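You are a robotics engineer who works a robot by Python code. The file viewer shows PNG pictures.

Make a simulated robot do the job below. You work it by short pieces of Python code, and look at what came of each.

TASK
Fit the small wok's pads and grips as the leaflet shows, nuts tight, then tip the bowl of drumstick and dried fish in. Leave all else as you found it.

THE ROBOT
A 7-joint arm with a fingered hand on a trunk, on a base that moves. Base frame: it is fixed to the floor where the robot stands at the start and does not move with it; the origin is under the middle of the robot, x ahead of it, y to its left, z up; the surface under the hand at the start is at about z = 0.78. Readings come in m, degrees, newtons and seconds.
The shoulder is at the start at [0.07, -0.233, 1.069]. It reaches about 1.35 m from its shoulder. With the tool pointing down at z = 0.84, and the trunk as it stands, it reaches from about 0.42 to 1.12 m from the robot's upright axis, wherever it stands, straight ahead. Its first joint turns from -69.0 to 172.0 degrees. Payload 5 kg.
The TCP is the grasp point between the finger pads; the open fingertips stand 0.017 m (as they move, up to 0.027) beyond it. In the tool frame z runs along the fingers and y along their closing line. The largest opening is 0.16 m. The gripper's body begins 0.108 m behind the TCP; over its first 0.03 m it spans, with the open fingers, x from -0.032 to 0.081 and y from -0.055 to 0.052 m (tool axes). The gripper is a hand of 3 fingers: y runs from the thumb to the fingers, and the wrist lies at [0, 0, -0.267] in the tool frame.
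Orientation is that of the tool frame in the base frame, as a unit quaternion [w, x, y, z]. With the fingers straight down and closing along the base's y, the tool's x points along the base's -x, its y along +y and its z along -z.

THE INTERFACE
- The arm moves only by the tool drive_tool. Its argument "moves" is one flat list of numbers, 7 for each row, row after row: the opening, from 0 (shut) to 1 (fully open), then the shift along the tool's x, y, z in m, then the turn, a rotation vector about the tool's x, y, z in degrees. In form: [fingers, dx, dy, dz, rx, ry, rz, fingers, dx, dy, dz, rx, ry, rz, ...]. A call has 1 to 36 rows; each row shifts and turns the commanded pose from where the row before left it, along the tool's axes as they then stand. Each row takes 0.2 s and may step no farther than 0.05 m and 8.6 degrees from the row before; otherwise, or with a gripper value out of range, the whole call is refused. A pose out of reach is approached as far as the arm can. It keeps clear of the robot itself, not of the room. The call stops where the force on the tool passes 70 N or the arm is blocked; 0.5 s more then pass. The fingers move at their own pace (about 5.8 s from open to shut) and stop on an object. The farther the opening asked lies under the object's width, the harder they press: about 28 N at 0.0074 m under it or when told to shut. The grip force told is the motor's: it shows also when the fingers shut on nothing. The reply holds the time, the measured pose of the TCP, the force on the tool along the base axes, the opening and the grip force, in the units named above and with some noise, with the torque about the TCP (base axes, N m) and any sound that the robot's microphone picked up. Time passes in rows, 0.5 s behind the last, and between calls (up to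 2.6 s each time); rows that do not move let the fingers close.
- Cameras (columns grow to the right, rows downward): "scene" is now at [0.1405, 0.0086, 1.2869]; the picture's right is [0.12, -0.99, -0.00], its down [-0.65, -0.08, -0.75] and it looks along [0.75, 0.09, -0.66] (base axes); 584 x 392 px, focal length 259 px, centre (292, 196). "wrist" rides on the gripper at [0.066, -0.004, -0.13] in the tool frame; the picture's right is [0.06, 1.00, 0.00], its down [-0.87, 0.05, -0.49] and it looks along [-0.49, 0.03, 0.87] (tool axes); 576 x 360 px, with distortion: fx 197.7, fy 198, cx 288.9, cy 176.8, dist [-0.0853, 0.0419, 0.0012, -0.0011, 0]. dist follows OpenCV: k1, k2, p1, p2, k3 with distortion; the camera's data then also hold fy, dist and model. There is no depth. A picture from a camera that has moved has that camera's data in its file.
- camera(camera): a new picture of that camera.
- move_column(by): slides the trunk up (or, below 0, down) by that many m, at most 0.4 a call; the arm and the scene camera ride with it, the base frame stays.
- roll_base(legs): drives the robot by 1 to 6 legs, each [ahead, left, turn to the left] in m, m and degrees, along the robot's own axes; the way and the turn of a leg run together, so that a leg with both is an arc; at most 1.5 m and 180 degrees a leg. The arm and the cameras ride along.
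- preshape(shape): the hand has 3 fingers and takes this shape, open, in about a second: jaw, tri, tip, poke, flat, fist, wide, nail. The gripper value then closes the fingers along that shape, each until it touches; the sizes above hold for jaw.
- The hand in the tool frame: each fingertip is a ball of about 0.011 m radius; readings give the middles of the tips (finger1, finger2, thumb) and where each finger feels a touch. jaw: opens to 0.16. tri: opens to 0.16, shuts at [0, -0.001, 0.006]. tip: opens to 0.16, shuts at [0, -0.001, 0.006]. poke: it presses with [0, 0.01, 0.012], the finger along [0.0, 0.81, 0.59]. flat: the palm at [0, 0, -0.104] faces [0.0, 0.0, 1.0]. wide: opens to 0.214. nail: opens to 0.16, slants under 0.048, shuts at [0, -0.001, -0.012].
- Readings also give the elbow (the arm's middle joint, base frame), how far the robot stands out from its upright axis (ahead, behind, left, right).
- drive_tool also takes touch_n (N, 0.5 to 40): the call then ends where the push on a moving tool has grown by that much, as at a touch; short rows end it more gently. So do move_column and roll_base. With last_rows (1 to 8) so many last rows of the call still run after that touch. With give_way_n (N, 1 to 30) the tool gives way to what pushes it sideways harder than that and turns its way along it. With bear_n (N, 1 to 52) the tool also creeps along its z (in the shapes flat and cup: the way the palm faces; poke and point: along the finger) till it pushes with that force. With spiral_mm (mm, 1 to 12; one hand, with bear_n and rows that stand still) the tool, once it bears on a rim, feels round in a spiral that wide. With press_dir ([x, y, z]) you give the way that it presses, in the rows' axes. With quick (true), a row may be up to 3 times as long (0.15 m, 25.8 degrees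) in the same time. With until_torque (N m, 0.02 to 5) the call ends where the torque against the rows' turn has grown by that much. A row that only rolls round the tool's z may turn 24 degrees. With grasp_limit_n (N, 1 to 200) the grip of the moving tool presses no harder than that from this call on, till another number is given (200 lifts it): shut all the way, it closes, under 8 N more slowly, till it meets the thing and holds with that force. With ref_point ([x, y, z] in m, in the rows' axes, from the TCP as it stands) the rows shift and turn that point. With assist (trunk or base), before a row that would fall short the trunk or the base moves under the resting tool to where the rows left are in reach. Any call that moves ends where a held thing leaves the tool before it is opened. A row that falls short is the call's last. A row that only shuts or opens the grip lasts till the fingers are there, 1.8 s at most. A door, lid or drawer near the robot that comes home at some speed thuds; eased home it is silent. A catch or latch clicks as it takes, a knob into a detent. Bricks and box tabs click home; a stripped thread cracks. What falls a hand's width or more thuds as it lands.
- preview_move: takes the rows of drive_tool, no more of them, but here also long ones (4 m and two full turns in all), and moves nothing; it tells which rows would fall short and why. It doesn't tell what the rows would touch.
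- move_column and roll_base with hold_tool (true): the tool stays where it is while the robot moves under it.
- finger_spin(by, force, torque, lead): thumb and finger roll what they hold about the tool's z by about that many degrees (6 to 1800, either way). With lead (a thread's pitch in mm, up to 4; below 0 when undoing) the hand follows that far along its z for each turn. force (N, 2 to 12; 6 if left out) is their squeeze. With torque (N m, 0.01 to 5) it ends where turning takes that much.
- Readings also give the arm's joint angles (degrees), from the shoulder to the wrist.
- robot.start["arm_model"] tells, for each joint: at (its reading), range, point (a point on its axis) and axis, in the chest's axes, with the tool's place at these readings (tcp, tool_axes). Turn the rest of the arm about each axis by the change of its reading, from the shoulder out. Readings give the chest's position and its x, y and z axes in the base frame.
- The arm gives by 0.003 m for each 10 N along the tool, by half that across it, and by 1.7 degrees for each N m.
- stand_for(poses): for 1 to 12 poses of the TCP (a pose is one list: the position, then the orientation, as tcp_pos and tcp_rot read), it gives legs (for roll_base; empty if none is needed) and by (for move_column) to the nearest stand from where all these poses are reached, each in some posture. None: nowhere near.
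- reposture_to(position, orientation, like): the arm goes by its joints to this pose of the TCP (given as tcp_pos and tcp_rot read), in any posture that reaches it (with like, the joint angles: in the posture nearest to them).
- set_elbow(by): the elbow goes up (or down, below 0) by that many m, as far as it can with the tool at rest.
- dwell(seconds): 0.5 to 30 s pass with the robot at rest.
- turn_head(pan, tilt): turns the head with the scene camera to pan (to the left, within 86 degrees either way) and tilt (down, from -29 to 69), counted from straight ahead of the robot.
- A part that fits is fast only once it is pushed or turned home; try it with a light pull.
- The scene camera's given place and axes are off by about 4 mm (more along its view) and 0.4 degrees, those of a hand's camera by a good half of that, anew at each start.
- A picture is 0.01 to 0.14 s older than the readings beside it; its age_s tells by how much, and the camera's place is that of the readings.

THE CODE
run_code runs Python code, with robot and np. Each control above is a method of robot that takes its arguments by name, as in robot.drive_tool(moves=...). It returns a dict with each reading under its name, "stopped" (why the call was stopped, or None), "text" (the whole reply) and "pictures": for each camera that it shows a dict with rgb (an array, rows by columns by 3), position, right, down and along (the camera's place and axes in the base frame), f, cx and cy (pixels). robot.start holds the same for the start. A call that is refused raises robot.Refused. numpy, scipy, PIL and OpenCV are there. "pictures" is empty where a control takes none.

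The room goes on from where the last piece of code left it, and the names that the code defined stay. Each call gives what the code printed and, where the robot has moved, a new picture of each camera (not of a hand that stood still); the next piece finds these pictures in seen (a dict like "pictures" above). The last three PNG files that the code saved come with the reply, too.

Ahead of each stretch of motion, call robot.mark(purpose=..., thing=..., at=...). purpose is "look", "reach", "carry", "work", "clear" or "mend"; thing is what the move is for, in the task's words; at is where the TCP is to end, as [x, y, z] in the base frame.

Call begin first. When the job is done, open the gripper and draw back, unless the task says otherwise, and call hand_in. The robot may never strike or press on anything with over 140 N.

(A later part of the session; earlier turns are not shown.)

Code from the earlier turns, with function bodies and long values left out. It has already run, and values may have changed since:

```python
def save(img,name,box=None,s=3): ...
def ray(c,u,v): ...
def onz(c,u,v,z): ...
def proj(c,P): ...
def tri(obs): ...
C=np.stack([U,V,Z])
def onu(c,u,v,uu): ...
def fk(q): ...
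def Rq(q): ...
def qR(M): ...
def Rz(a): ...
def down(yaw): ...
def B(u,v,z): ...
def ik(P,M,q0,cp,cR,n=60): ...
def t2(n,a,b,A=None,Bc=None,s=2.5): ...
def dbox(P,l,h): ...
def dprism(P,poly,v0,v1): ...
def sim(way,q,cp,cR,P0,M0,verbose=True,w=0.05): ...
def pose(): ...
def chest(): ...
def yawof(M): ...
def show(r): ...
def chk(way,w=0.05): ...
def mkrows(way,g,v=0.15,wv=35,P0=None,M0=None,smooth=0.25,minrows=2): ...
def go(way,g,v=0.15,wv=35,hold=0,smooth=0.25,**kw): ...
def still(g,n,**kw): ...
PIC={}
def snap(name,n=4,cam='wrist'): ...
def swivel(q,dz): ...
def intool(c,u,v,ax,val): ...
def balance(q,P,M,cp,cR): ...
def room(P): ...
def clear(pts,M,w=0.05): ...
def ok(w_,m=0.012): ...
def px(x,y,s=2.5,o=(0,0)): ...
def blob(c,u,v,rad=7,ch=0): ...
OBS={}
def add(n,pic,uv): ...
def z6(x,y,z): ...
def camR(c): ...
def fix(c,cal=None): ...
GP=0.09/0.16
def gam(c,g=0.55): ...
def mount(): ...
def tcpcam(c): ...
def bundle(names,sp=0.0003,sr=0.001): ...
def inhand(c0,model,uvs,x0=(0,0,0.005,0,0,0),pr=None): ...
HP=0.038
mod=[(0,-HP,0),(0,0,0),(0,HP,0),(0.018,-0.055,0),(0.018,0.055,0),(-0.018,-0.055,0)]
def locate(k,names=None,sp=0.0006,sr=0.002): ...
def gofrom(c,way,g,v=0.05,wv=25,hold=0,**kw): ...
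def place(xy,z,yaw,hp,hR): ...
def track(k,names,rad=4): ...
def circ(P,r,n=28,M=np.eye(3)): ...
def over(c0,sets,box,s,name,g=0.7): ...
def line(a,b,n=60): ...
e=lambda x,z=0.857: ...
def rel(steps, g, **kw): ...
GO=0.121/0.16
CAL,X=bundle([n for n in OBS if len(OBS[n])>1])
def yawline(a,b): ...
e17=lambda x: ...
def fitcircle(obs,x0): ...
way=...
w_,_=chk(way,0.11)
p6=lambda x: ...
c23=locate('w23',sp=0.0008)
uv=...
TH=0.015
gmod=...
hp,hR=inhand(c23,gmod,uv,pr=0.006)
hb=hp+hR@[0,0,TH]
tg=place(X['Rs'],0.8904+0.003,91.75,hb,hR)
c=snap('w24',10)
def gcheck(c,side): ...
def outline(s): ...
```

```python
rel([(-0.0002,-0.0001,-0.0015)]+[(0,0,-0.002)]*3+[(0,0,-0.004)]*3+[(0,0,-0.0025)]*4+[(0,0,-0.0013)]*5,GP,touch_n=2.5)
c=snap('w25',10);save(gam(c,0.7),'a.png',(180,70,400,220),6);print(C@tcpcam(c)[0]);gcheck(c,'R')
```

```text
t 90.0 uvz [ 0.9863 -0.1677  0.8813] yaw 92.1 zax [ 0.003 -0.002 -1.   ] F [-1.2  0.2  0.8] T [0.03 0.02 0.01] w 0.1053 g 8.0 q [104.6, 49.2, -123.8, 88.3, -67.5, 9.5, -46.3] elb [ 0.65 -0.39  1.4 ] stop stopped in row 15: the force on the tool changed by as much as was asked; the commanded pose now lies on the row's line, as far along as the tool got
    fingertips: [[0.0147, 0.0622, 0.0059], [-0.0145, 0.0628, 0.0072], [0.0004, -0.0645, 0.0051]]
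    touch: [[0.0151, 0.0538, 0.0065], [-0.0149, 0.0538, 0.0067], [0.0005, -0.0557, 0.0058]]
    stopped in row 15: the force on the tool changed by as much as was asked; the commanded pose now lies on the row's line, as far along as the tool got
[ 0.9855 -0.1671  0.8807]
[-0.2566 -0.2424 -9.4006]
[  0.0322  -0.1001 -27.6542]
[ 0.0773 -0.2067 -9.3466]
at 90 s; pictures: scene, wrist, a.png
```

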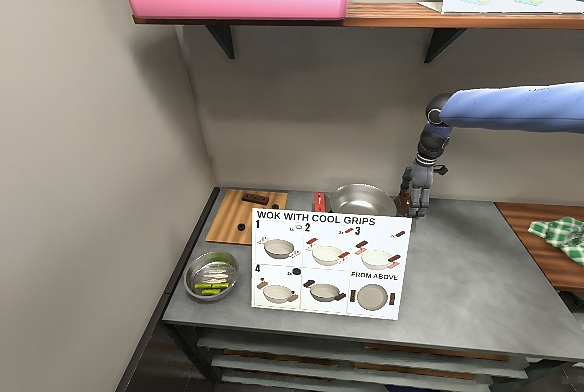

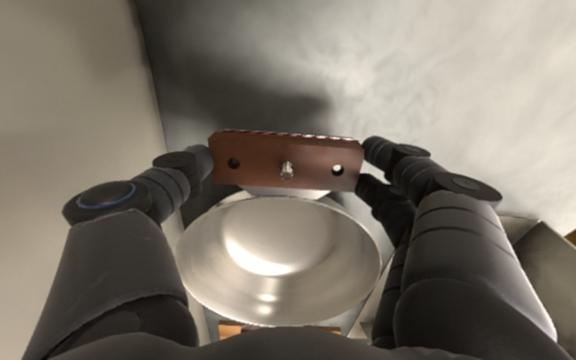

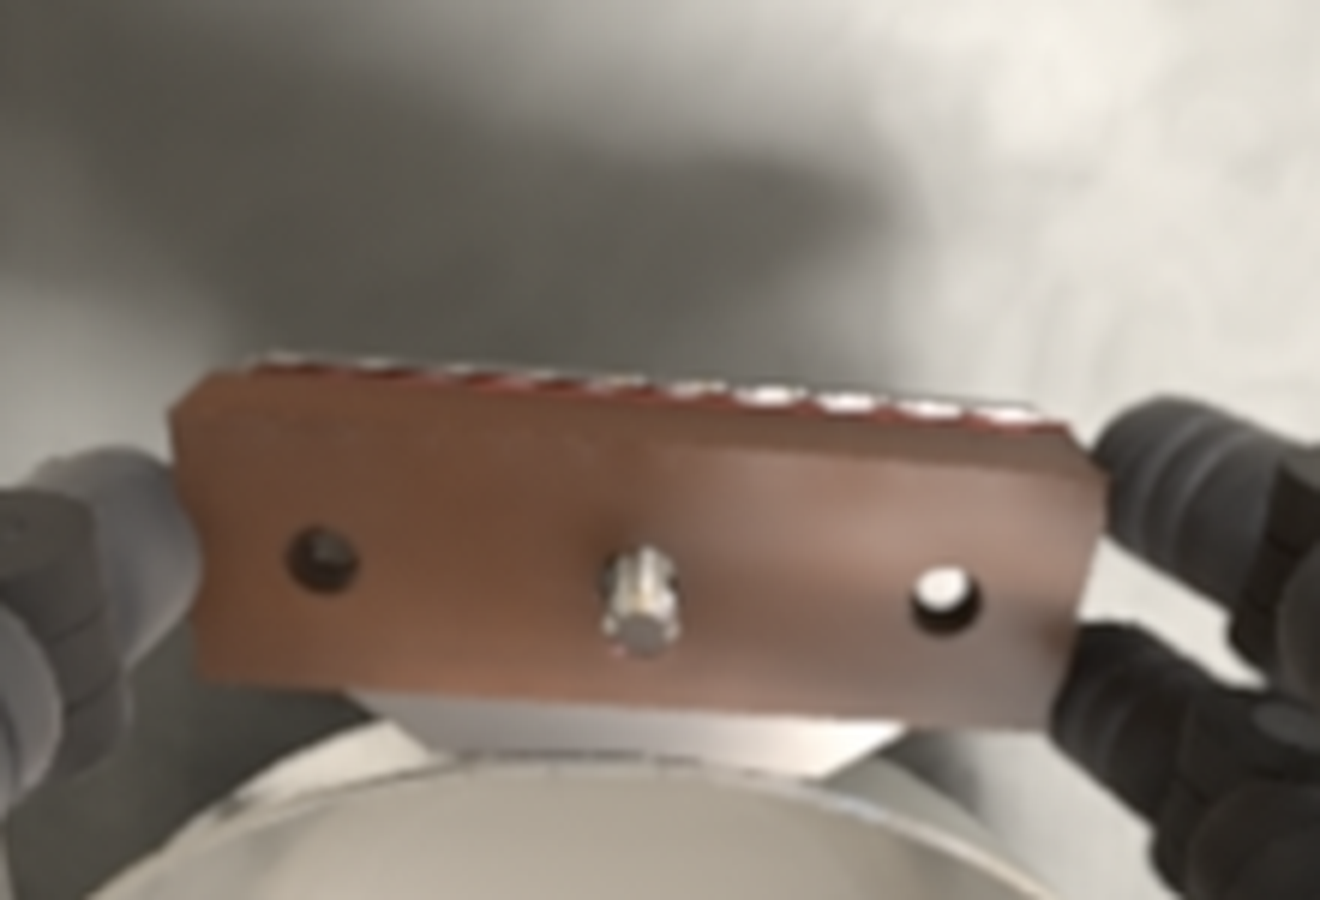

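```python
print([C@onz(fix(PIC['w8']),*px(*x),0.78) for x in [(357,0),(440,370),(510,620),(526,700)]])
WALLU=1.125
robot.mark(purpose="clear",thing="first grip",at=list(B(0.985,-0.16,0.91)))
still(GO,1)
robot.mark(purpose="reach",thing="second grip",at=list(B(1.0436,0.4238,0.811)))
way=[(B(0.985,-0.163,0.910),down(92.1)),(B(0.975,0.0,0.916),down(70)),(B(0.98,0.25,0.916),down(20)),(B(1.04,0.415,0.85),down(-11.6)),(B(1.0438,0.4248,0.835),down(-11.6))]
w_,_=chk(way,0.12)
if ok(w_,0.012):
    go(way,GO,v=0.14,hold=2)
    c=snap('w26',8);save(gam(c,0.8),'a.png',None,2.5)
    print(C@tcpcam(c)[0])
```

```text
[array([1.1357, 0.1285, 0.78  ]), array([1.1373, 0.2911, 0.78  ]), array([1.129 , 0.4966, 0.78  ]), array([1.1321, 0.6007, 0.78  ])]
t 91.2 uvz [ 0.9865 -0.1676  0.8811] yaw 92.1 zax [ 0.005 -0.003 -1.   ] F [ 0.  -0.9  0.1] T [-0.02 -0.01 -0.03] w 0.1187 g 0.1 q [104.6, 49.2, -123.8, 88.3, -67.5, 9.4, -46.3] elb [ 0.65 -0.39  1.4 ] stop None
    mean force: [-0.42, 0.17, 0.48]
    fingertips: [[0.0151, 0.0707, 0.0061], [-0.0146, 0.0702, 0.0075], [-0.0002, -0.0719, 0.0047]]
[ 0.985 -0.163  0.91 ] [ 106.   49. -123.   88.  -69.   11.  -46.] e0.0000 elb [ 0.65 -0.39  1.41] {'back': (0.031, 'fing')}
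[0.975 0.    0.916] [ 103.   39. -116.   91.  -72.    9.  -11.] e0.0000 elb [ 0.7  -0.31  1.4 ] {'back': (0.034, 'fing')}
[0.98  0.25  0.916] [  96.   18. -106.   80.  -77.    8.   49.] e0.0000 elb [ 0.77 -0.11  1.37] {}
[1.04  0.415 0.85 ] [  88.   -4. -107.   45.  -77.   10.   69.] e0.0000 elb [0.76 0.1  1.29] {'back': (0.033, 'w5')}
[1.044 0.425 0.835] [  87.   -6. -108.   41.  -77.   11.   68.] e0.0000 elb [0.75 0.12 1.28] {'back': (0.029, 'w5')}
t 97.4 uvz [1.0464 0.4244 0.8333] yaw -11.7 zax [ 0.    -0.002 -1.   ] F [0.1 0.1 0.4] T [ 0.01  0.   -0.01] w 0.1188 g 0.1 q [90.6, -5.0, -114.7, 46.0, -72.0, 16.9, 72.9] elb [0.75 0.12 1.31] stop None
    mean force: [0.1, -0.15, -0.03]
    fingertips: [[0.0151, 0.0707, 0.0061], [-0.0146, 0.0702, 0.0075], [-0.0002, -0.0719, 0.0047]]
[1.0453 0.4247 0.8331]
at 97 s; pictures: scene, wrist, a.png
```

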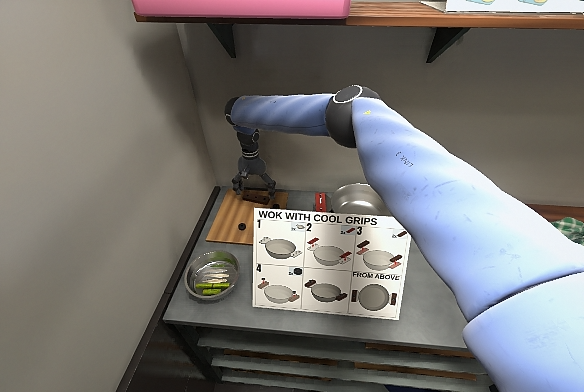

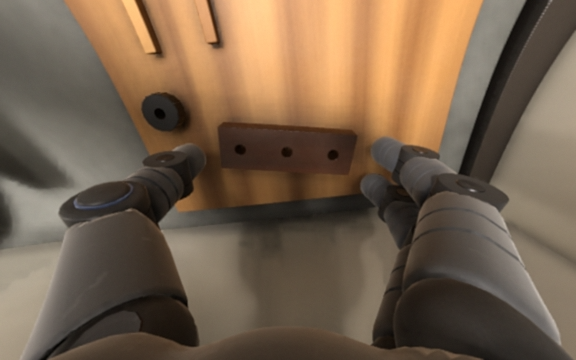

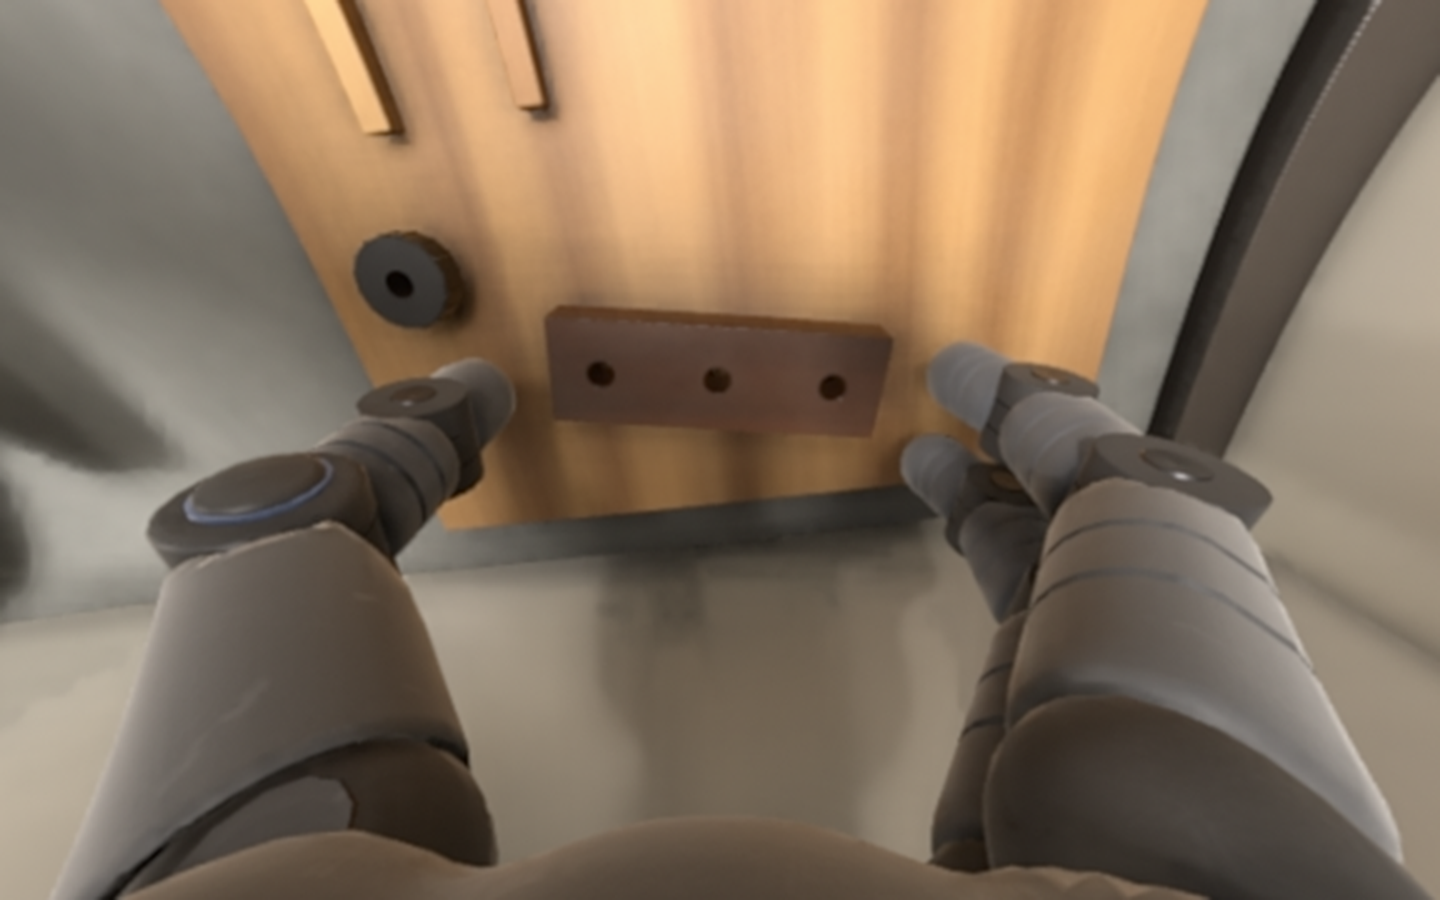

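```python
for n,x in dict(g2a=(600,374),g2b=(717,380),g2c=(832,387),n2=(399,284)).items(): add(n,'w26',px(*x))
c26=locate('w26',sp=0.001);print(C@tcpcam(c26)[0],yawof(tcpcam(c26)[1]))
r=gofrom(c26,[(B(1.0438,0.4248,0.8112),down(-11.6))],GO,v=0.03,touch_n=3)
if not r['stopped']:
    still(GP,3,grasp_limit_n=8)
c=snap('w27',8);save(gam(c),'a.png',(140,90,440,240),5);print(C@tcpcam(c)[0])
```

```text
locate w26 4 [-0.4 -0.1  0.9 -0.2  0.2  0.4] rms px 0.1933588044932925
[1.0456 0.4243 0.8324] -11.680276559891805
t 98.8 uvz [1.0433 0.424  0.8111] yaw -11.7 zax [ 0.    -0.002 -1.   ] F [ 1.1 -0.5  0. ] T [ 0.04 -0.05 -0.02] w 0.1188 g 0.0 q [89.1, -5.3, -114.9, 45.2, -71.1, 16.1, 72.7] elb [0.75 0.12 1.29] stop None
    fingertips: [[0.0151, 0.0707, 0.0061], [-0.0146, 0.0702, 0.0075], [-0.0002, -0.0719, 0.0047]]
t 100.0 uvz [1.0432 0.4243 0.8115] yaw -11.7 zax [ 0.002  0.    -1.   ] F [ 0.4 -0.9  0.1] T [ 0.06 -0.06 -0.05] w 0.1061 g 8.0 q [89.1, -5.2, -114.9, 45.4, -71.0, 16.0, 72.8] elb [0.75 0.12 1.29] stop None
    mean force: [-0.15, 0.44, 0.66]
    fingertips: [[0.0148, 0.0627, 0.0057], [-0.0146, 0.0628, 0.0063], [0.0001, -0.065, 0.0052]]
    touch: [[0.0151, 0.0532, 0.0065], [-0.015, 0.0578, 0.0094], [-0.0003, -0.0563, 0.0046]]
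[1.0429 0.4245 0.811 ]
at 100 s; pictures: scene, wrist, a.png
```

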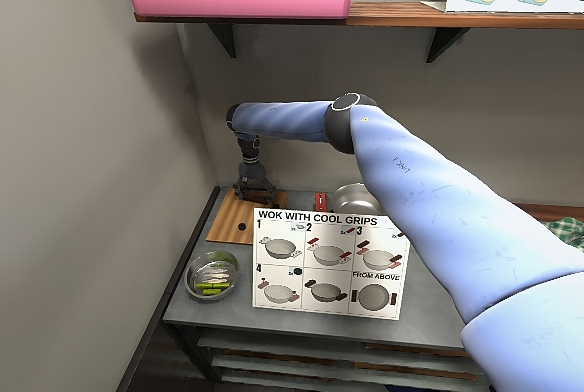

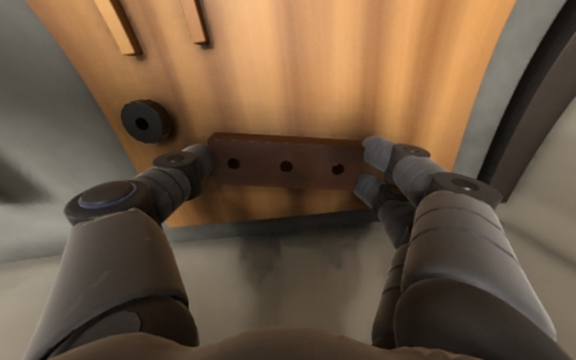

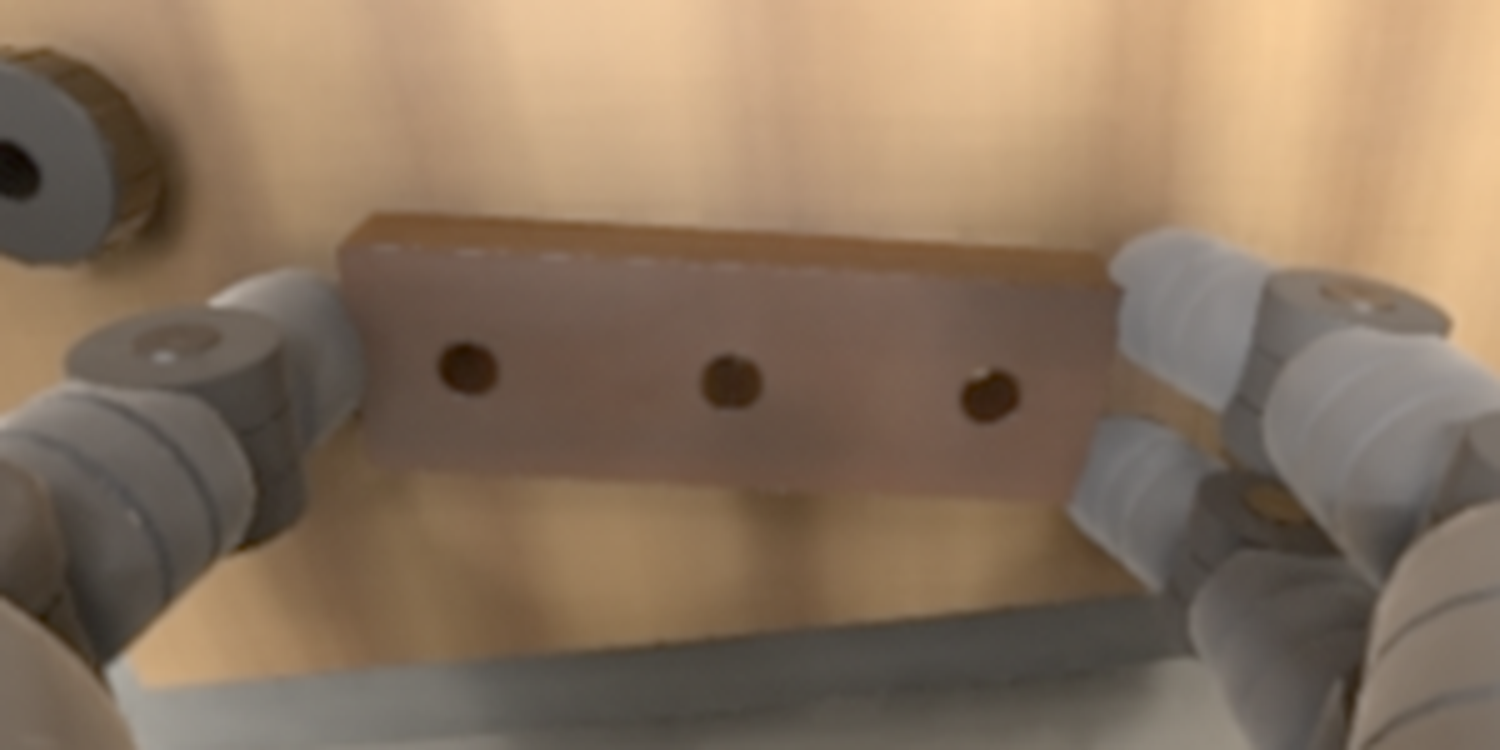

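```python
robot.mark(purpose="carry",thing="second grip to the wok's left ear",at=list(B(0.976,0.158,0.880)))
way=[(B(1.041,0.423,0.845),down(-11.6)),(B(0.985,0.34,0.89),down(20)),(B(0.976,0.25,0.92),down(70)),(B(0.976,0.184,0.921),down(92))]
w_,_=chk(way,0.11)
if ok(w_,0.015):
    r=go(way,GP,v=0.1,wv=35,hold=3)
    c=snap('w28',10);save(gam(c,0.7),'a.png',(180,70,400,220),6);print(C@tcpcam(c)[0])
```

```text
[1.041 0.423 0.845] [  91.   -5. -114.   46.  -73.   17.   73.] e0.0000 elb [0.76 0.12 1.31] {'back': (0.031, 'w5')}
[0.985 0.34  0.89 ] [  98.    9. -115.   73.  -70.   14.   52.] e0.0001 elb [ 0.77 -0.01  1.38] {}
[0.976 0.25  0.92 ] [ 106.   16. -123.   84.  -63.   18.    5.] e0.0000 elb [ 0.76 -0.08  1.45] {'shelf': (0.031, 'fore')}
[0.976 0.184 0.921] [ 110.   20. -129.   88.  -58.   19.  -17.] e0.0000 elb [ 0.75 -0.13  1.48] {'shelf': (0.026, 'fore'), 'back': (0.046, 'fing')}
t 104.9 uvz [0.9751 0.1858 0.9205] yaw 91.9 zax [-0.007 -0.    -1.   ] F [-0.1 -0.8  0.1] T [0.01 0.03 0.01] w 0.1057 g 8.2 q [108.7, 20.4, -126.9, 88.5, -60.4, 18.2, -17.4] elb [ 0.75 -0.14  1.47] stop None
    mean force: [-0.03, 0.02, -0.4]
    fingertips: [[0.0148, 0.0627, 0.0057], [-0.0146, 0.0628, 0.0063], [0.0001, -0.065, 0.0052]]
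    touch: [[0.0151, 0.0542, 0.0069], [-0.015, 0.0545, 0.008], [-0.0003, -0.0566, 0.0051]]
[0.9751 0.1849 0.922 ]
at 105 s; pictures: scene, wrist, a.png
```

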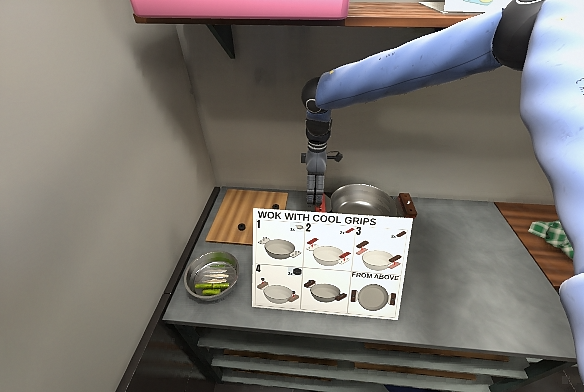

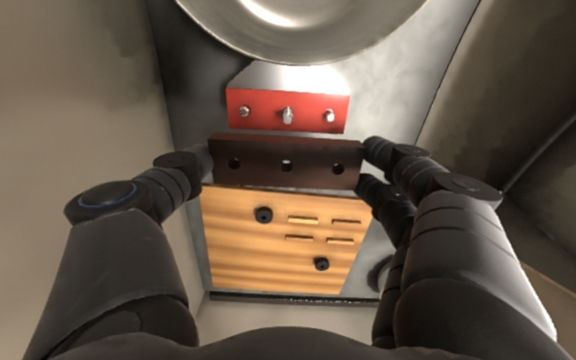

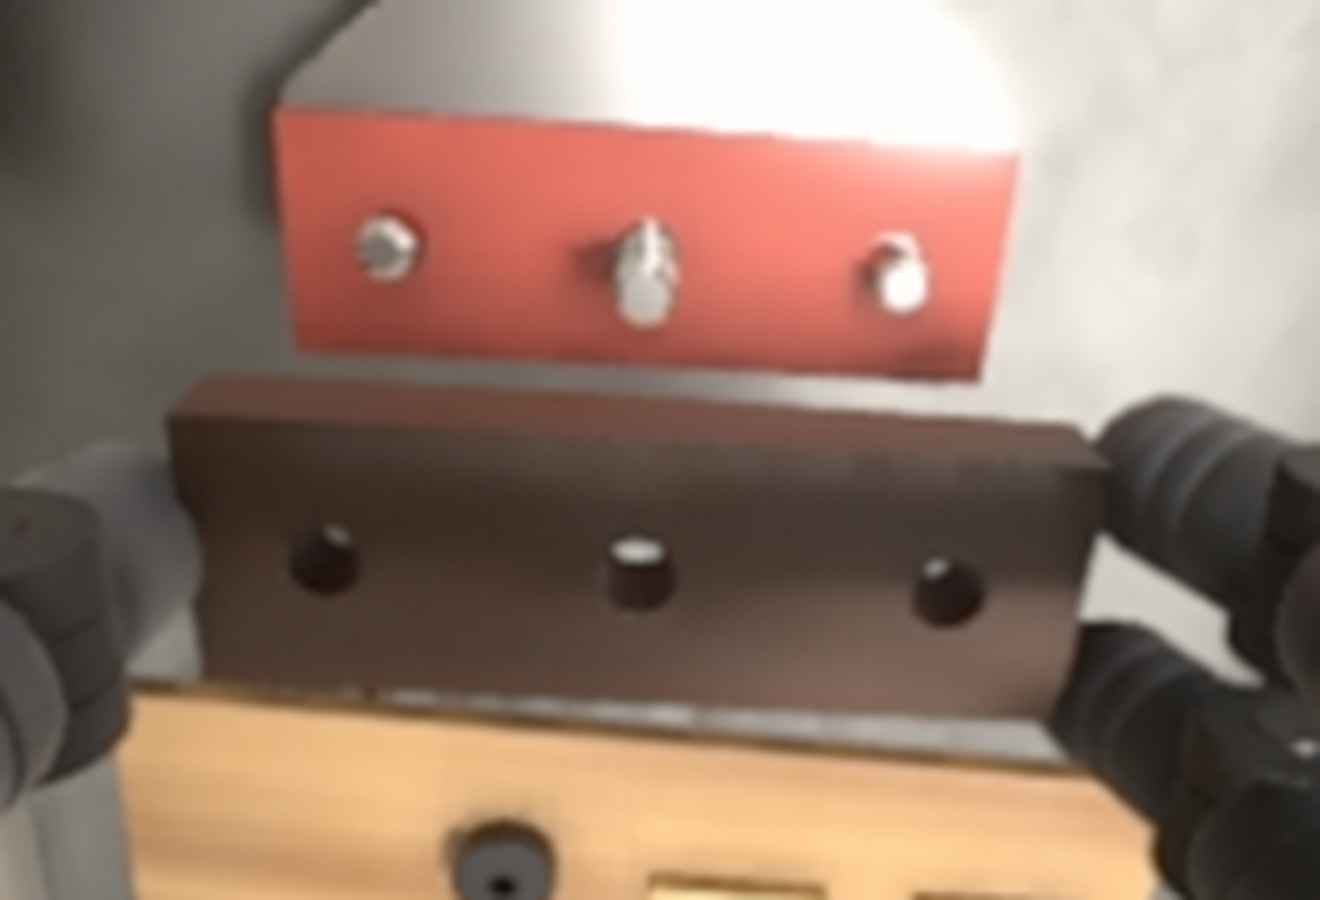

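```python
for n,x in dict(Ls=(644,300),Lp1=(381,251),Lp2=(902,287)).items():add(n,'w28',p6(x))
track('w28',['n2','n1c'])
c28=locate('w28',sp=0.0008);print(C@tcpcam(c28)[0])
print([np.round(proj(fix(c28),X[n])[0]-OBS[n]['w28'],2) for n in ('Ls','Lp1','Lp2')])
for n,x in dict(Lc1=(272,109),Lc2=(1021,156),Lc3=(981,382),Lc4=(297,349)).items():
    add(n,'w28',p6(x));X[n]=onz(fix(c28),*p6(x),0.8615);print(n,C@X[n])
uv=[p6(x) for x in [(325,559),(639,574),(948,592),(166,417),(1110,469),(204,680),(1052,720),(211,377),(1077,428)]]
hp,hR=inhand(c28,gmod,uv,pr=0.006);hb=hp+hR@[0,0,TH];print(hb)
tg=place(X['Ls'],0.8904+0.0035,91.8,hb,hR);print(C@tg[0],yawof(tg[1]))
gofrom(c28,[(tg[0]+[0,0,0.004],tg[1]),tg],GP,v=0.04,hold=2)
c=snap('w29',10);print(C@tcpcam(c)[0])
gcheck(c,'L')
over(c,[outline('L'),circ(X['Ls'],0.004)],(210,100,360,190),9,'a.png',0.8)
over(c28,[outline('L'),circ(X['Ls'],0.004)],(210,70,360,160),9,'b.png',0.8)
```

```text
locate w28 5 [0.5 0.3 0.2 0.7 0.3 0.1] rms px 0.18028605346316937
[0.9745 0.1851 0.9219]
[array([ 0.04, -0.21]), array([-0.14,  0.43]), array([0.18, 0.09])]
Lc1 [1.0333 0.1428 0.8615]
Lc2 [0.9224 0.1384 0.8615]
Lc3 [0.9208 0.1733 0.8615]
Lc4 [1.031  0.1786 0.8615]
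in hand [-0.0008 -0.0006  0.0035] [-0.0378  0.0047 -0.2908] [ 0.2  0.5 -0.2  0.6 -0.3  0.4  0.2 -0.6  0.7 -0.6  0.4  0.3 -0.6  0.5 -0.1 -0.3 -0.4 -0.8 -0.   0. ]
[-0.0008 -0.0006  0.0185]
[0.9764 0.158  0.9124] 91.5092318982611
t 106.4 uvz [0.9786 0.1585 0.9119] yaw 91.6 zax [ 0.001  0.002 -1.   ] F [ 0.1 -0.5 -0.8] T [0.01 0.   0.02] w 0.1057 g 8.0 q [106.7, 23.7, -124.4, 88.8, -62.6, 15.4, -19.6] elb [ 0.75 -0.16  1.45] stop None
    mean force: [0.13, -0.26, -0.64]
    fingertips: [[0.0148, 0.0627, 0.0057], [-0.0146, 0.0628, 0.0063], [0.0001, -0.065, 0.0052]]
    touch: [[0.0151, 0.0538, 0.0066], [-0.0152, 0.0542, 0.0074], [-0.0001, -0.0555, 0.0055]]
[0.9786 0.1591 0.9128]
[ 1.758   0.9811 22.747 ]
[2.3004 1.1579 3.9252]
[ 2.3153  1.3103 21.6646]
at 106 s; pictures: scene, wrist, a.png, b.png
```

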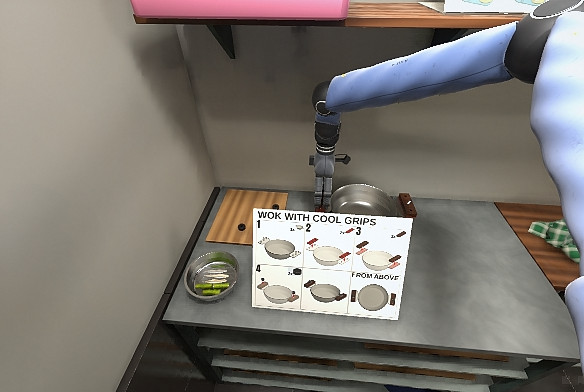

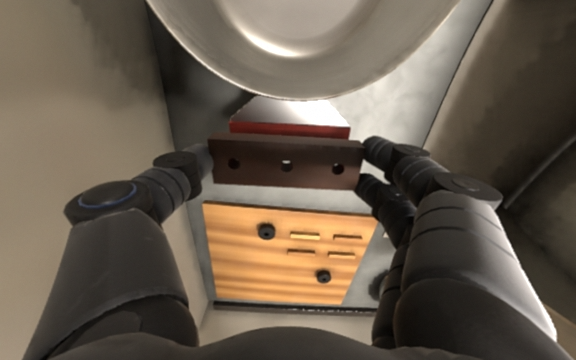

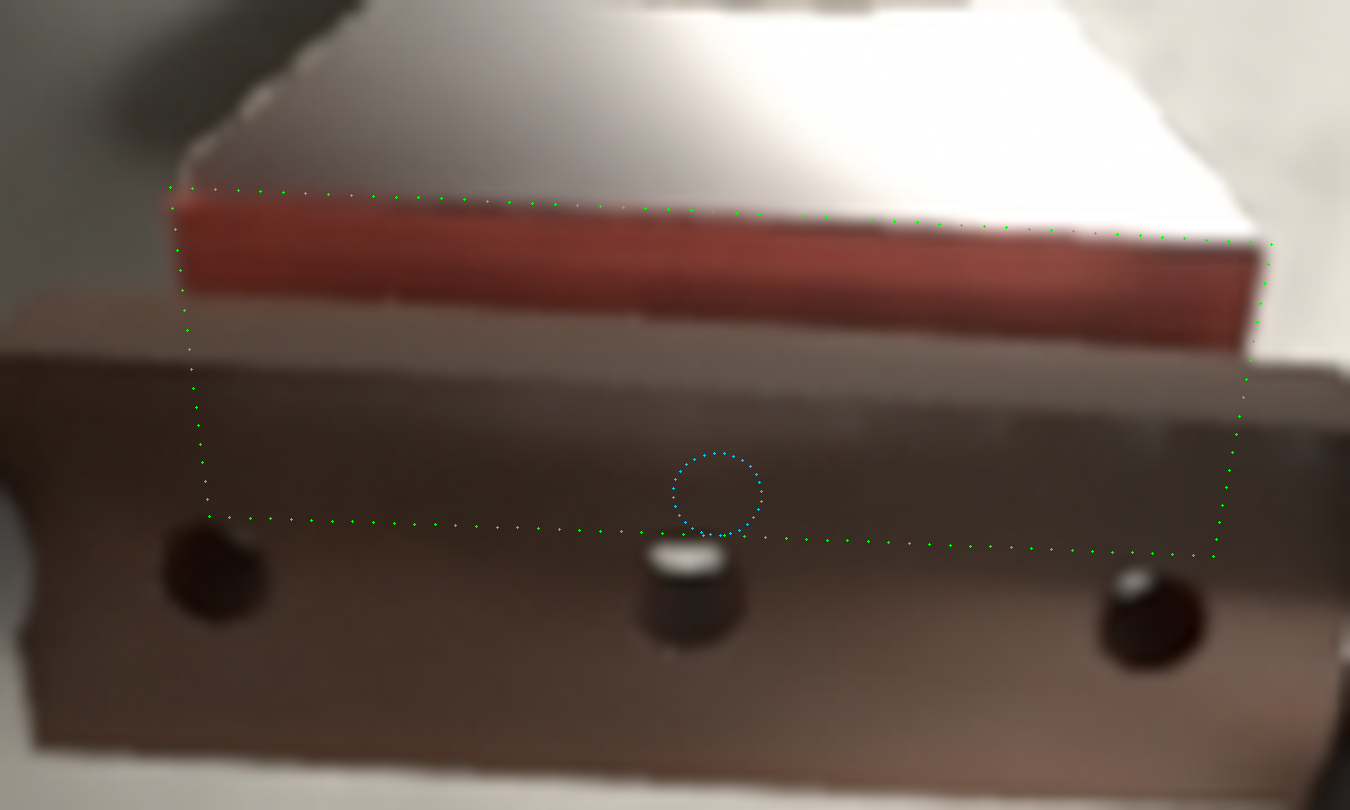

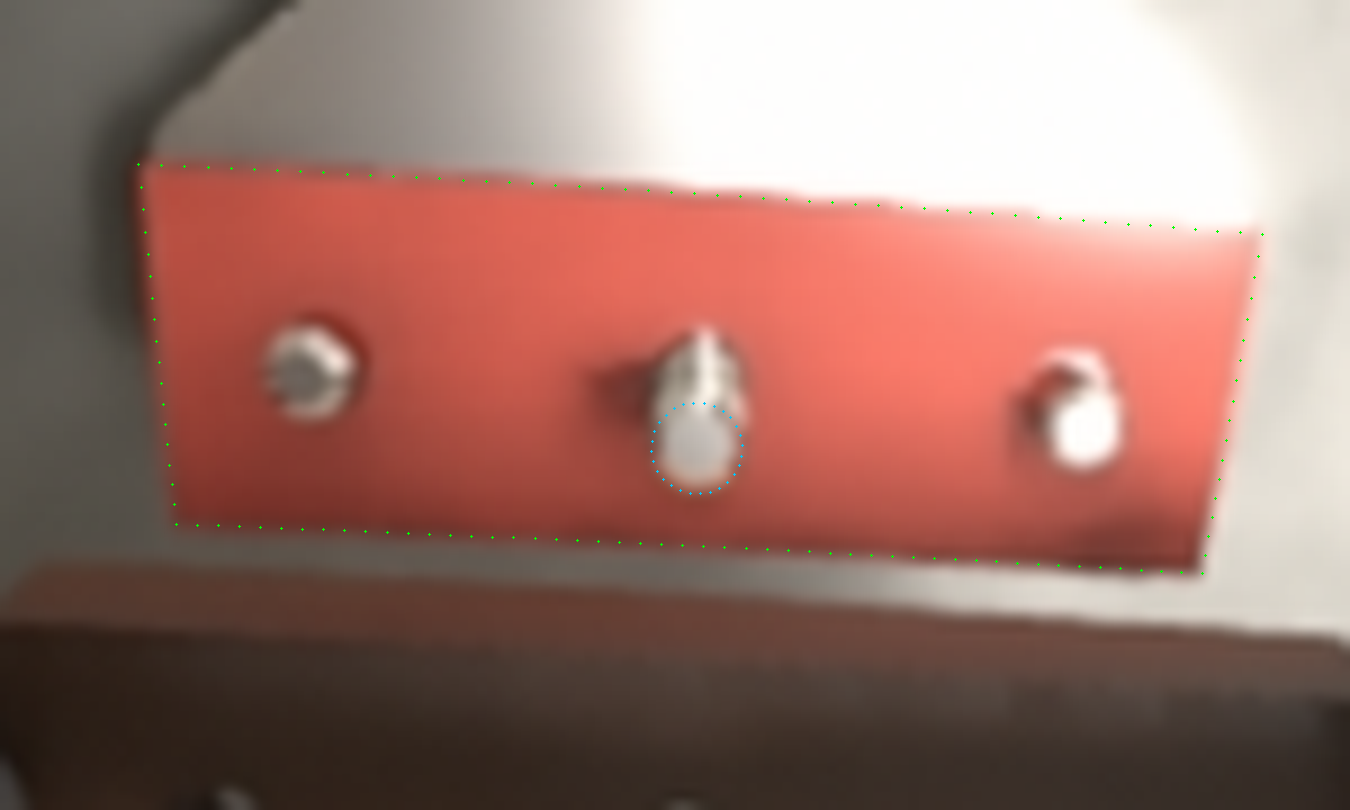

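```python
rel([(-0.0017,-0.0004,-0.0008),(0,0,-0.0012)]+[(0,0,-0.002)]*3+[(0,0,-0.004)]*3+[(0,0,-0.0025)]*4+[(0,0,-0.0013)]*5,GP,touch_n=2.5)
c=snap('w30',10);save(gam(c,0.7),'a.png',(180,70,400,220),6);print(C@tcpcam(c)[0]);gcheck(c,'L')
```

```text
t 110.0 uvz [0.9753 0.1587 0.8809] yaw 91.6 zax [ 0.001  0.002 -1.   ] F [-0.2  0.   0.2] T [ 0.    0.   -0.03] w 0.1055 g 8.1 q [104.4, 23.6, -124.6, 88.4, -61.5, 13.5, -19.7] elb [ 0.75 -0.16  1.43] stop stopped in row 16: the force on the tool changed by as much as was asked; the commanded pose now lies on the row's line, as far along as the tool got
    fingertips: [[0.0148, 0.0627, 0.0057], [-0.0146, 0.0628, 0.0063], [0.0001, -0.065, 0.0052]]
    touch: [[0.0152, 0.054, 0.0056], [-0.0148, 0.0542, 0.0067], [-0.0002, -0.0563, 0.0047]]
    stopped in row 16: the force on the tool changed by as much as was asked; the commanded pose now lies on the row's line, as far along as the tool got
[0.9763 0.1576 0.8819]
[-0.6139 -0.4305 -8.1435]
[ -0.0695  -0.3145 -26.9646]
[-0.0526 -0.223  -9.2244]
at 110 s; pictures: scene, wrist, a.png
```

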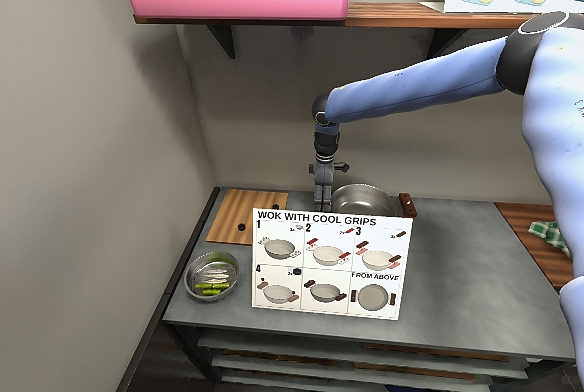

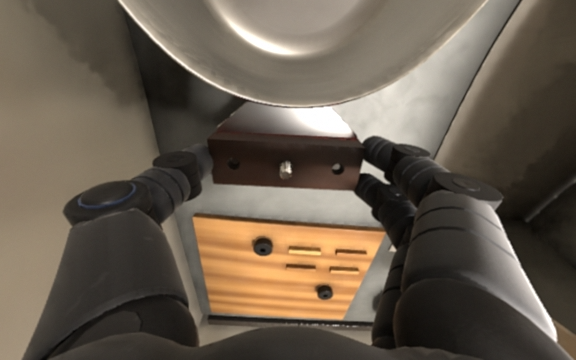

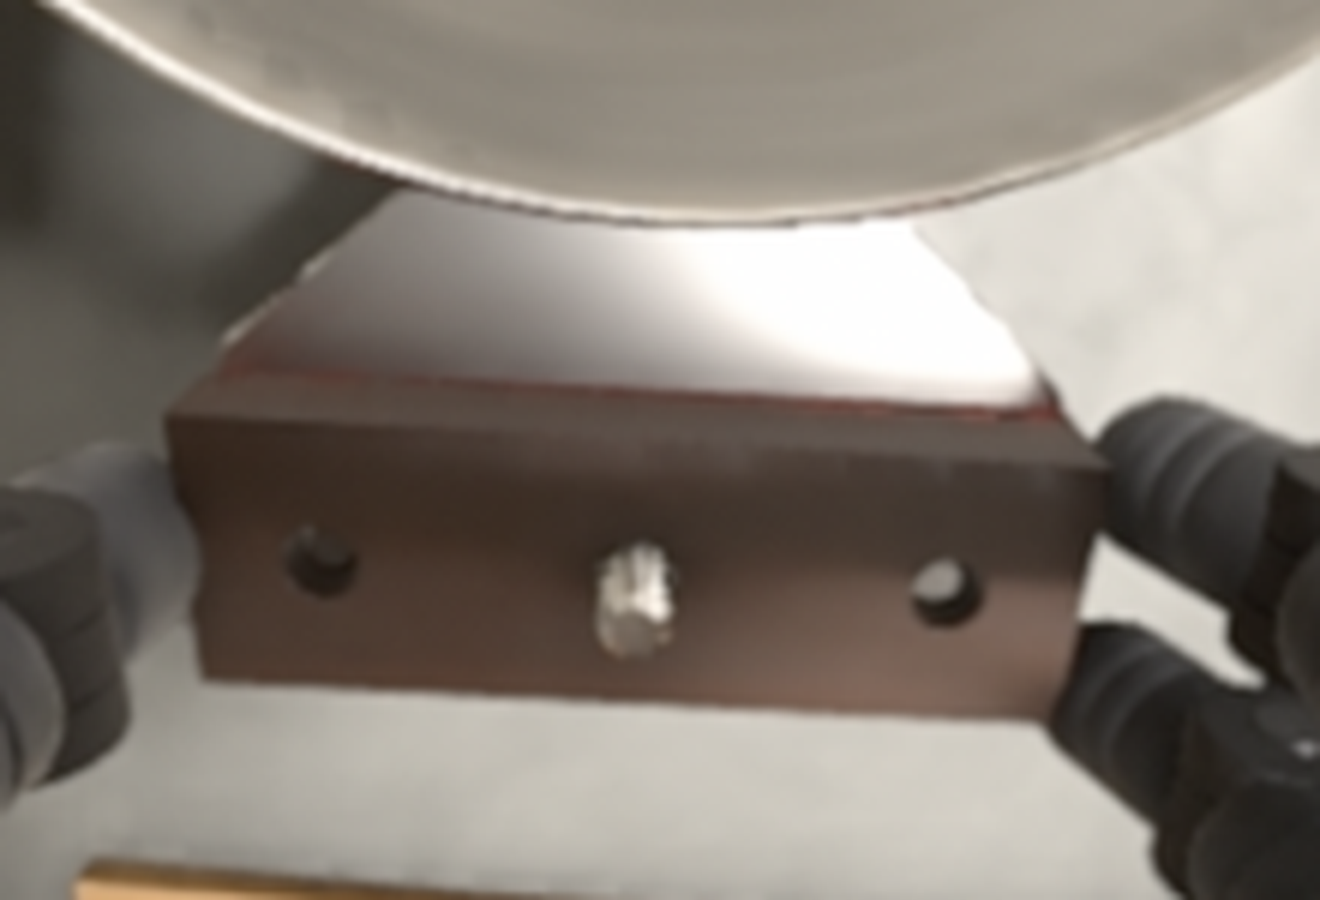

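```python
robot.mark(purpose="clear",thing="second grip",at=list(B(0.976,0.2,0.905)))
still(GO,1)
robot.mark(purpose="reach",thing="first nut",at=list(B(0.9984,0.3333,0.8105)))
way=[(B(0.976,0.165,0.90),down(91.6)),(B(0.978,0.22,0.898),down(90)),(B(0.99,0.31,0.858),down(80))]
w_,_=chk(way,0.16)
if ok(w_,0.01):
    go(way,GO,v=0.12)
    show(robot.preshape(shape='tip'))
    c=snap('w31',8);save(gam(c,0.7),'a.png',None,2.5)
```

```text
t 111.3 uvz [0.9754 0.1588 0.8805] yaw 91.6 zax [ 0.001  0.002 -1.   ] F [ 0.8 -0.3  0.1] T [-0.01 -0.03 -0.01] w 0.1199 g 0.1 q [104.3, 23.5, -124.6, 88.3, -61.5, 13.5, -19.7] elb [ 0.75 -0.16  1.43] stop None
    mean force: [0.15, 0.02, 0.04]
    fingertips: [[0.0157, 0.0705, 0.0068], [-0.0141, 0.0706, 0.0075], [-0.0004, -0.0718, 0.0053]]
[0.976 0.165 0.9  ] [ 105.   23. -124.   88.  -62.   15.  -20.] e0.0001 elb [ 0.75 -0.16  1.44] {'shelf': (0.042, 'fore'), 'back': (0.019, 'fing')}
[0.978 0.22  0.898] [ 104.   18. -123.   84.  -63.   16.  -16.] e0.0000 elb [ 0.76 -0.11  1.43] {'shelf': (0.042, 'fore'), 'back': (0.016, 'fing')}
[0.99  0.31  0.858] [  99.    9. -121.   74.  -64.   16.   -6.] e0.0000 elb [ 0.78 -0.02  1.38] {'shelf': (0.049, 'fore'), 'back': (0.006, 'fing')}
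at 111 s; pictures: scene, wrist
```

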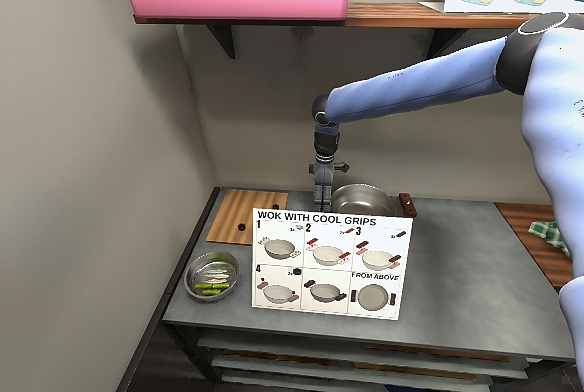

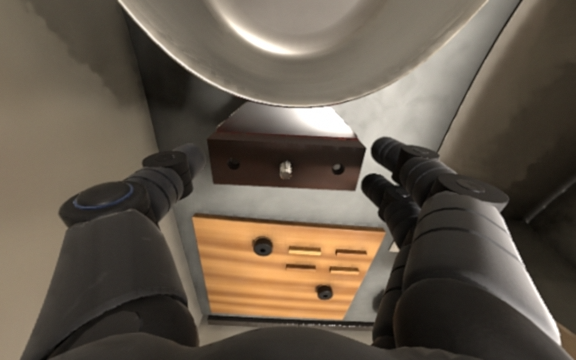

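```python
way=[(B(0.976,0.165,0.902),down(91.6)),(B(0.978,0.22,0.905),down(70)),(B(0.995,0.325,0.87),down(2))]
w_,_=chk(way,0.125)
if ok(w_,0.01):
    go(way,GO,v=0.12,wv=38)
    show(robot.preshape(shape='tip'))
    c=snap('w31',8);save(gam(c,0.7),'a.png',None,2.5)
```

```text
[0.976 0.165 0.902] [ 105.   23. -124.   88.  -63.   15.  -20.] e0.0001 elb [ 0.75 -0.16  1.44] {'shelf': (0.041, 'fore'), 'back': (0.038, 'fing')}
[0.978 0.22  0.905] [ 102.   19. -118.   84.  -67.   14.    2.] e0.0000 elb [ 0.76 -0.12  1.42] {'shelf': (0.043, 'fore'), 'back': (0.038, 'fing')}
[0.995 0.325 0.87 ] [  93.   10. -108.   70.  -74.    9.   66.] e0.0000 elb [ 0.78 -0.03  1.34] {'shelf': (0.049, 'fore'), 'back': (0.045, 'fing')}
t 114.5 uvz [0.9963 0.3253 0.8702] yaw 1.8 zax [ 0.003 -0.003 -1.   ] F [-0.3  0.2 -0.4] T [-0.03  0.01 -0.05] w 0.1204 g 0.1 q [95.4, 10.1, -112.0, 71.9, -71.4, 10.9, 68.4] elb [ 0.78 -0.02  1.36] stop None
    fingertips: [[0.0157, 0.0705, 0.0068], [-0.0141, 0.0706, 0.0075], [-0.0004, -0.0718, 0.0053]]
t 115.4 uvz [0.9964 0.3251 0.87  ] yaw 1.9 zax [ 0.002 -0.002 -1.   ] F [ 0.2  0.2 -0.2] T [-0.02  0.01  0.02] w 0.1588 g 0.2 q [95.4, 10.1, -112.0, 72.0, -71.4, 10.9, 68.2] elb [ 0.78 -0.02  1.36] stop None
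    fingertips: [[0.0153, 0.0915, 0.0064], [-0.0145, 0.091, 0.0063], [-0.0007, -0.0905, 0.0055]]
at 115 s; pictures: scene, wrist, a.png
```

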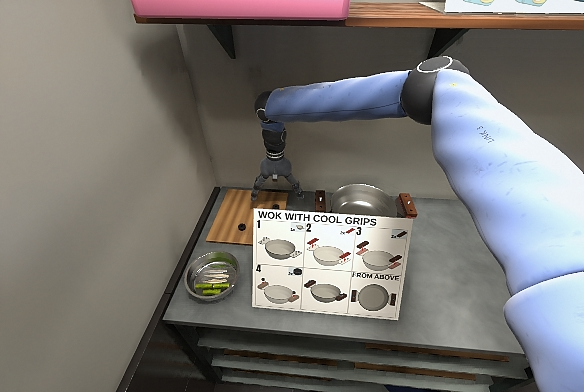

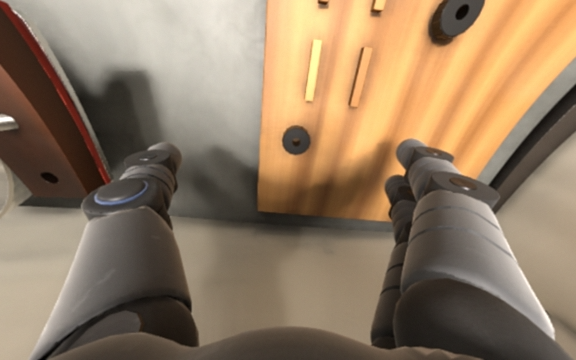

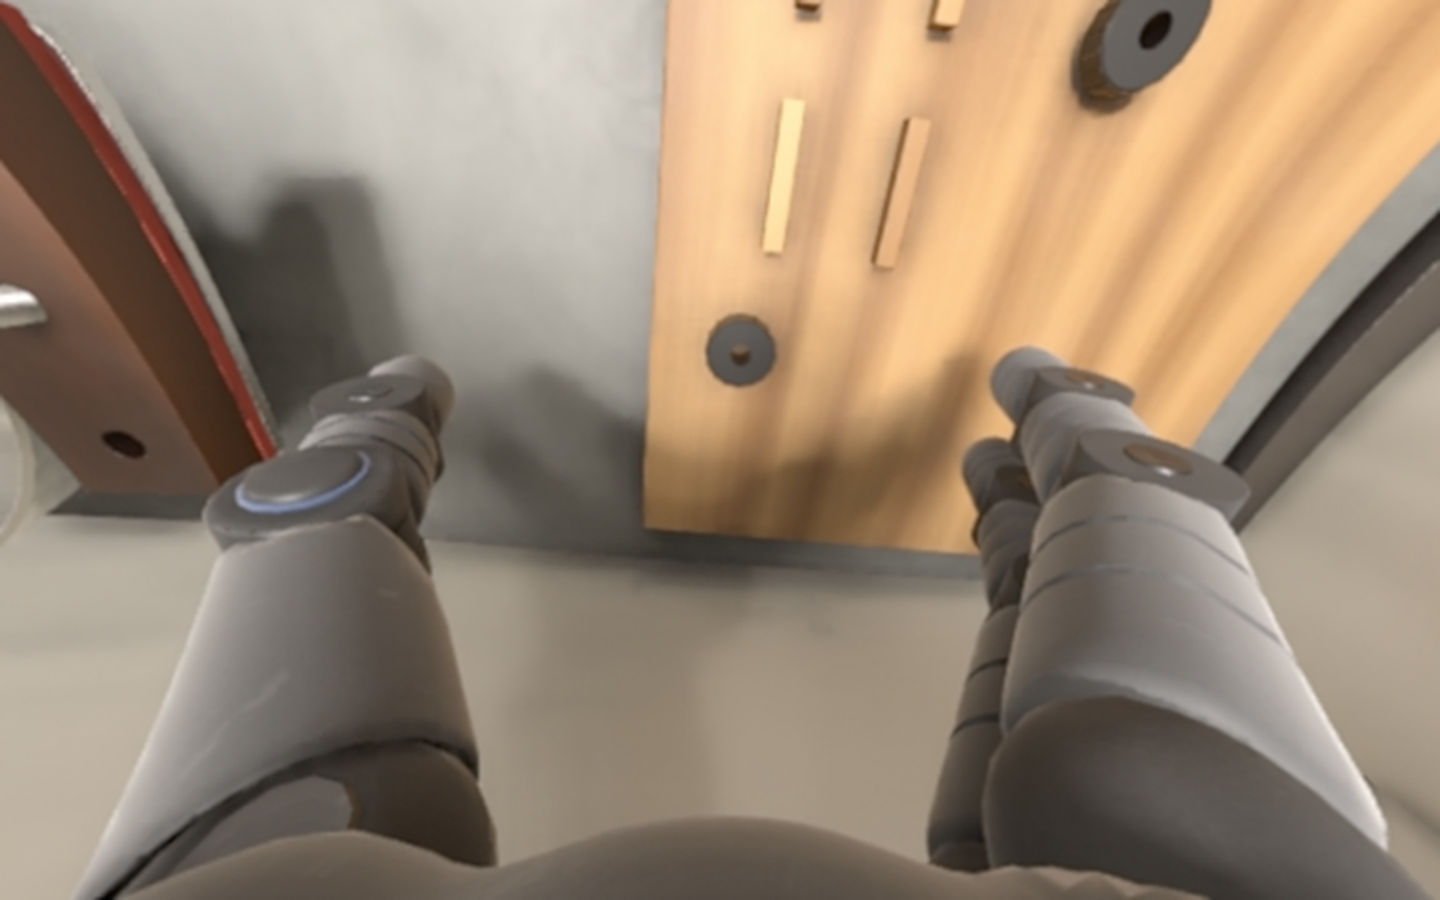

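```python
GN=0.040/0.16
go([(B(0.9984,0.3338,0.826),down(2))],GN,v=0.0125)
c=snap('w32',8);save(gam(c,0.7),'a.png',(160,80,420,240),5);print(C@tcpcam(c)[0])
```

```text
t 119.7 uvz [0.998  0.3324 0.8262] yaw 1.9 zax [ 0.002 -0.002 -1.   ] F [-0.5 -1.3  0.2] T [-0.    0.01  0.02] w 0.0413 g 0.2 q [92.4, 8.6, -112.7, 69.0, -69.7, 9.5, 67.2] elb [ 0.77 -0.01  1.33] stop None
    fingertips: [[0.0152, 0.0296, 0.006], [-0.0156, 0.0302, 0.0059], [-0.0002, -0.0316, 0.0037]]
[0.9967 0.3328 0.8272]
at 120 s; pictures: scene, wrist, a.png
```

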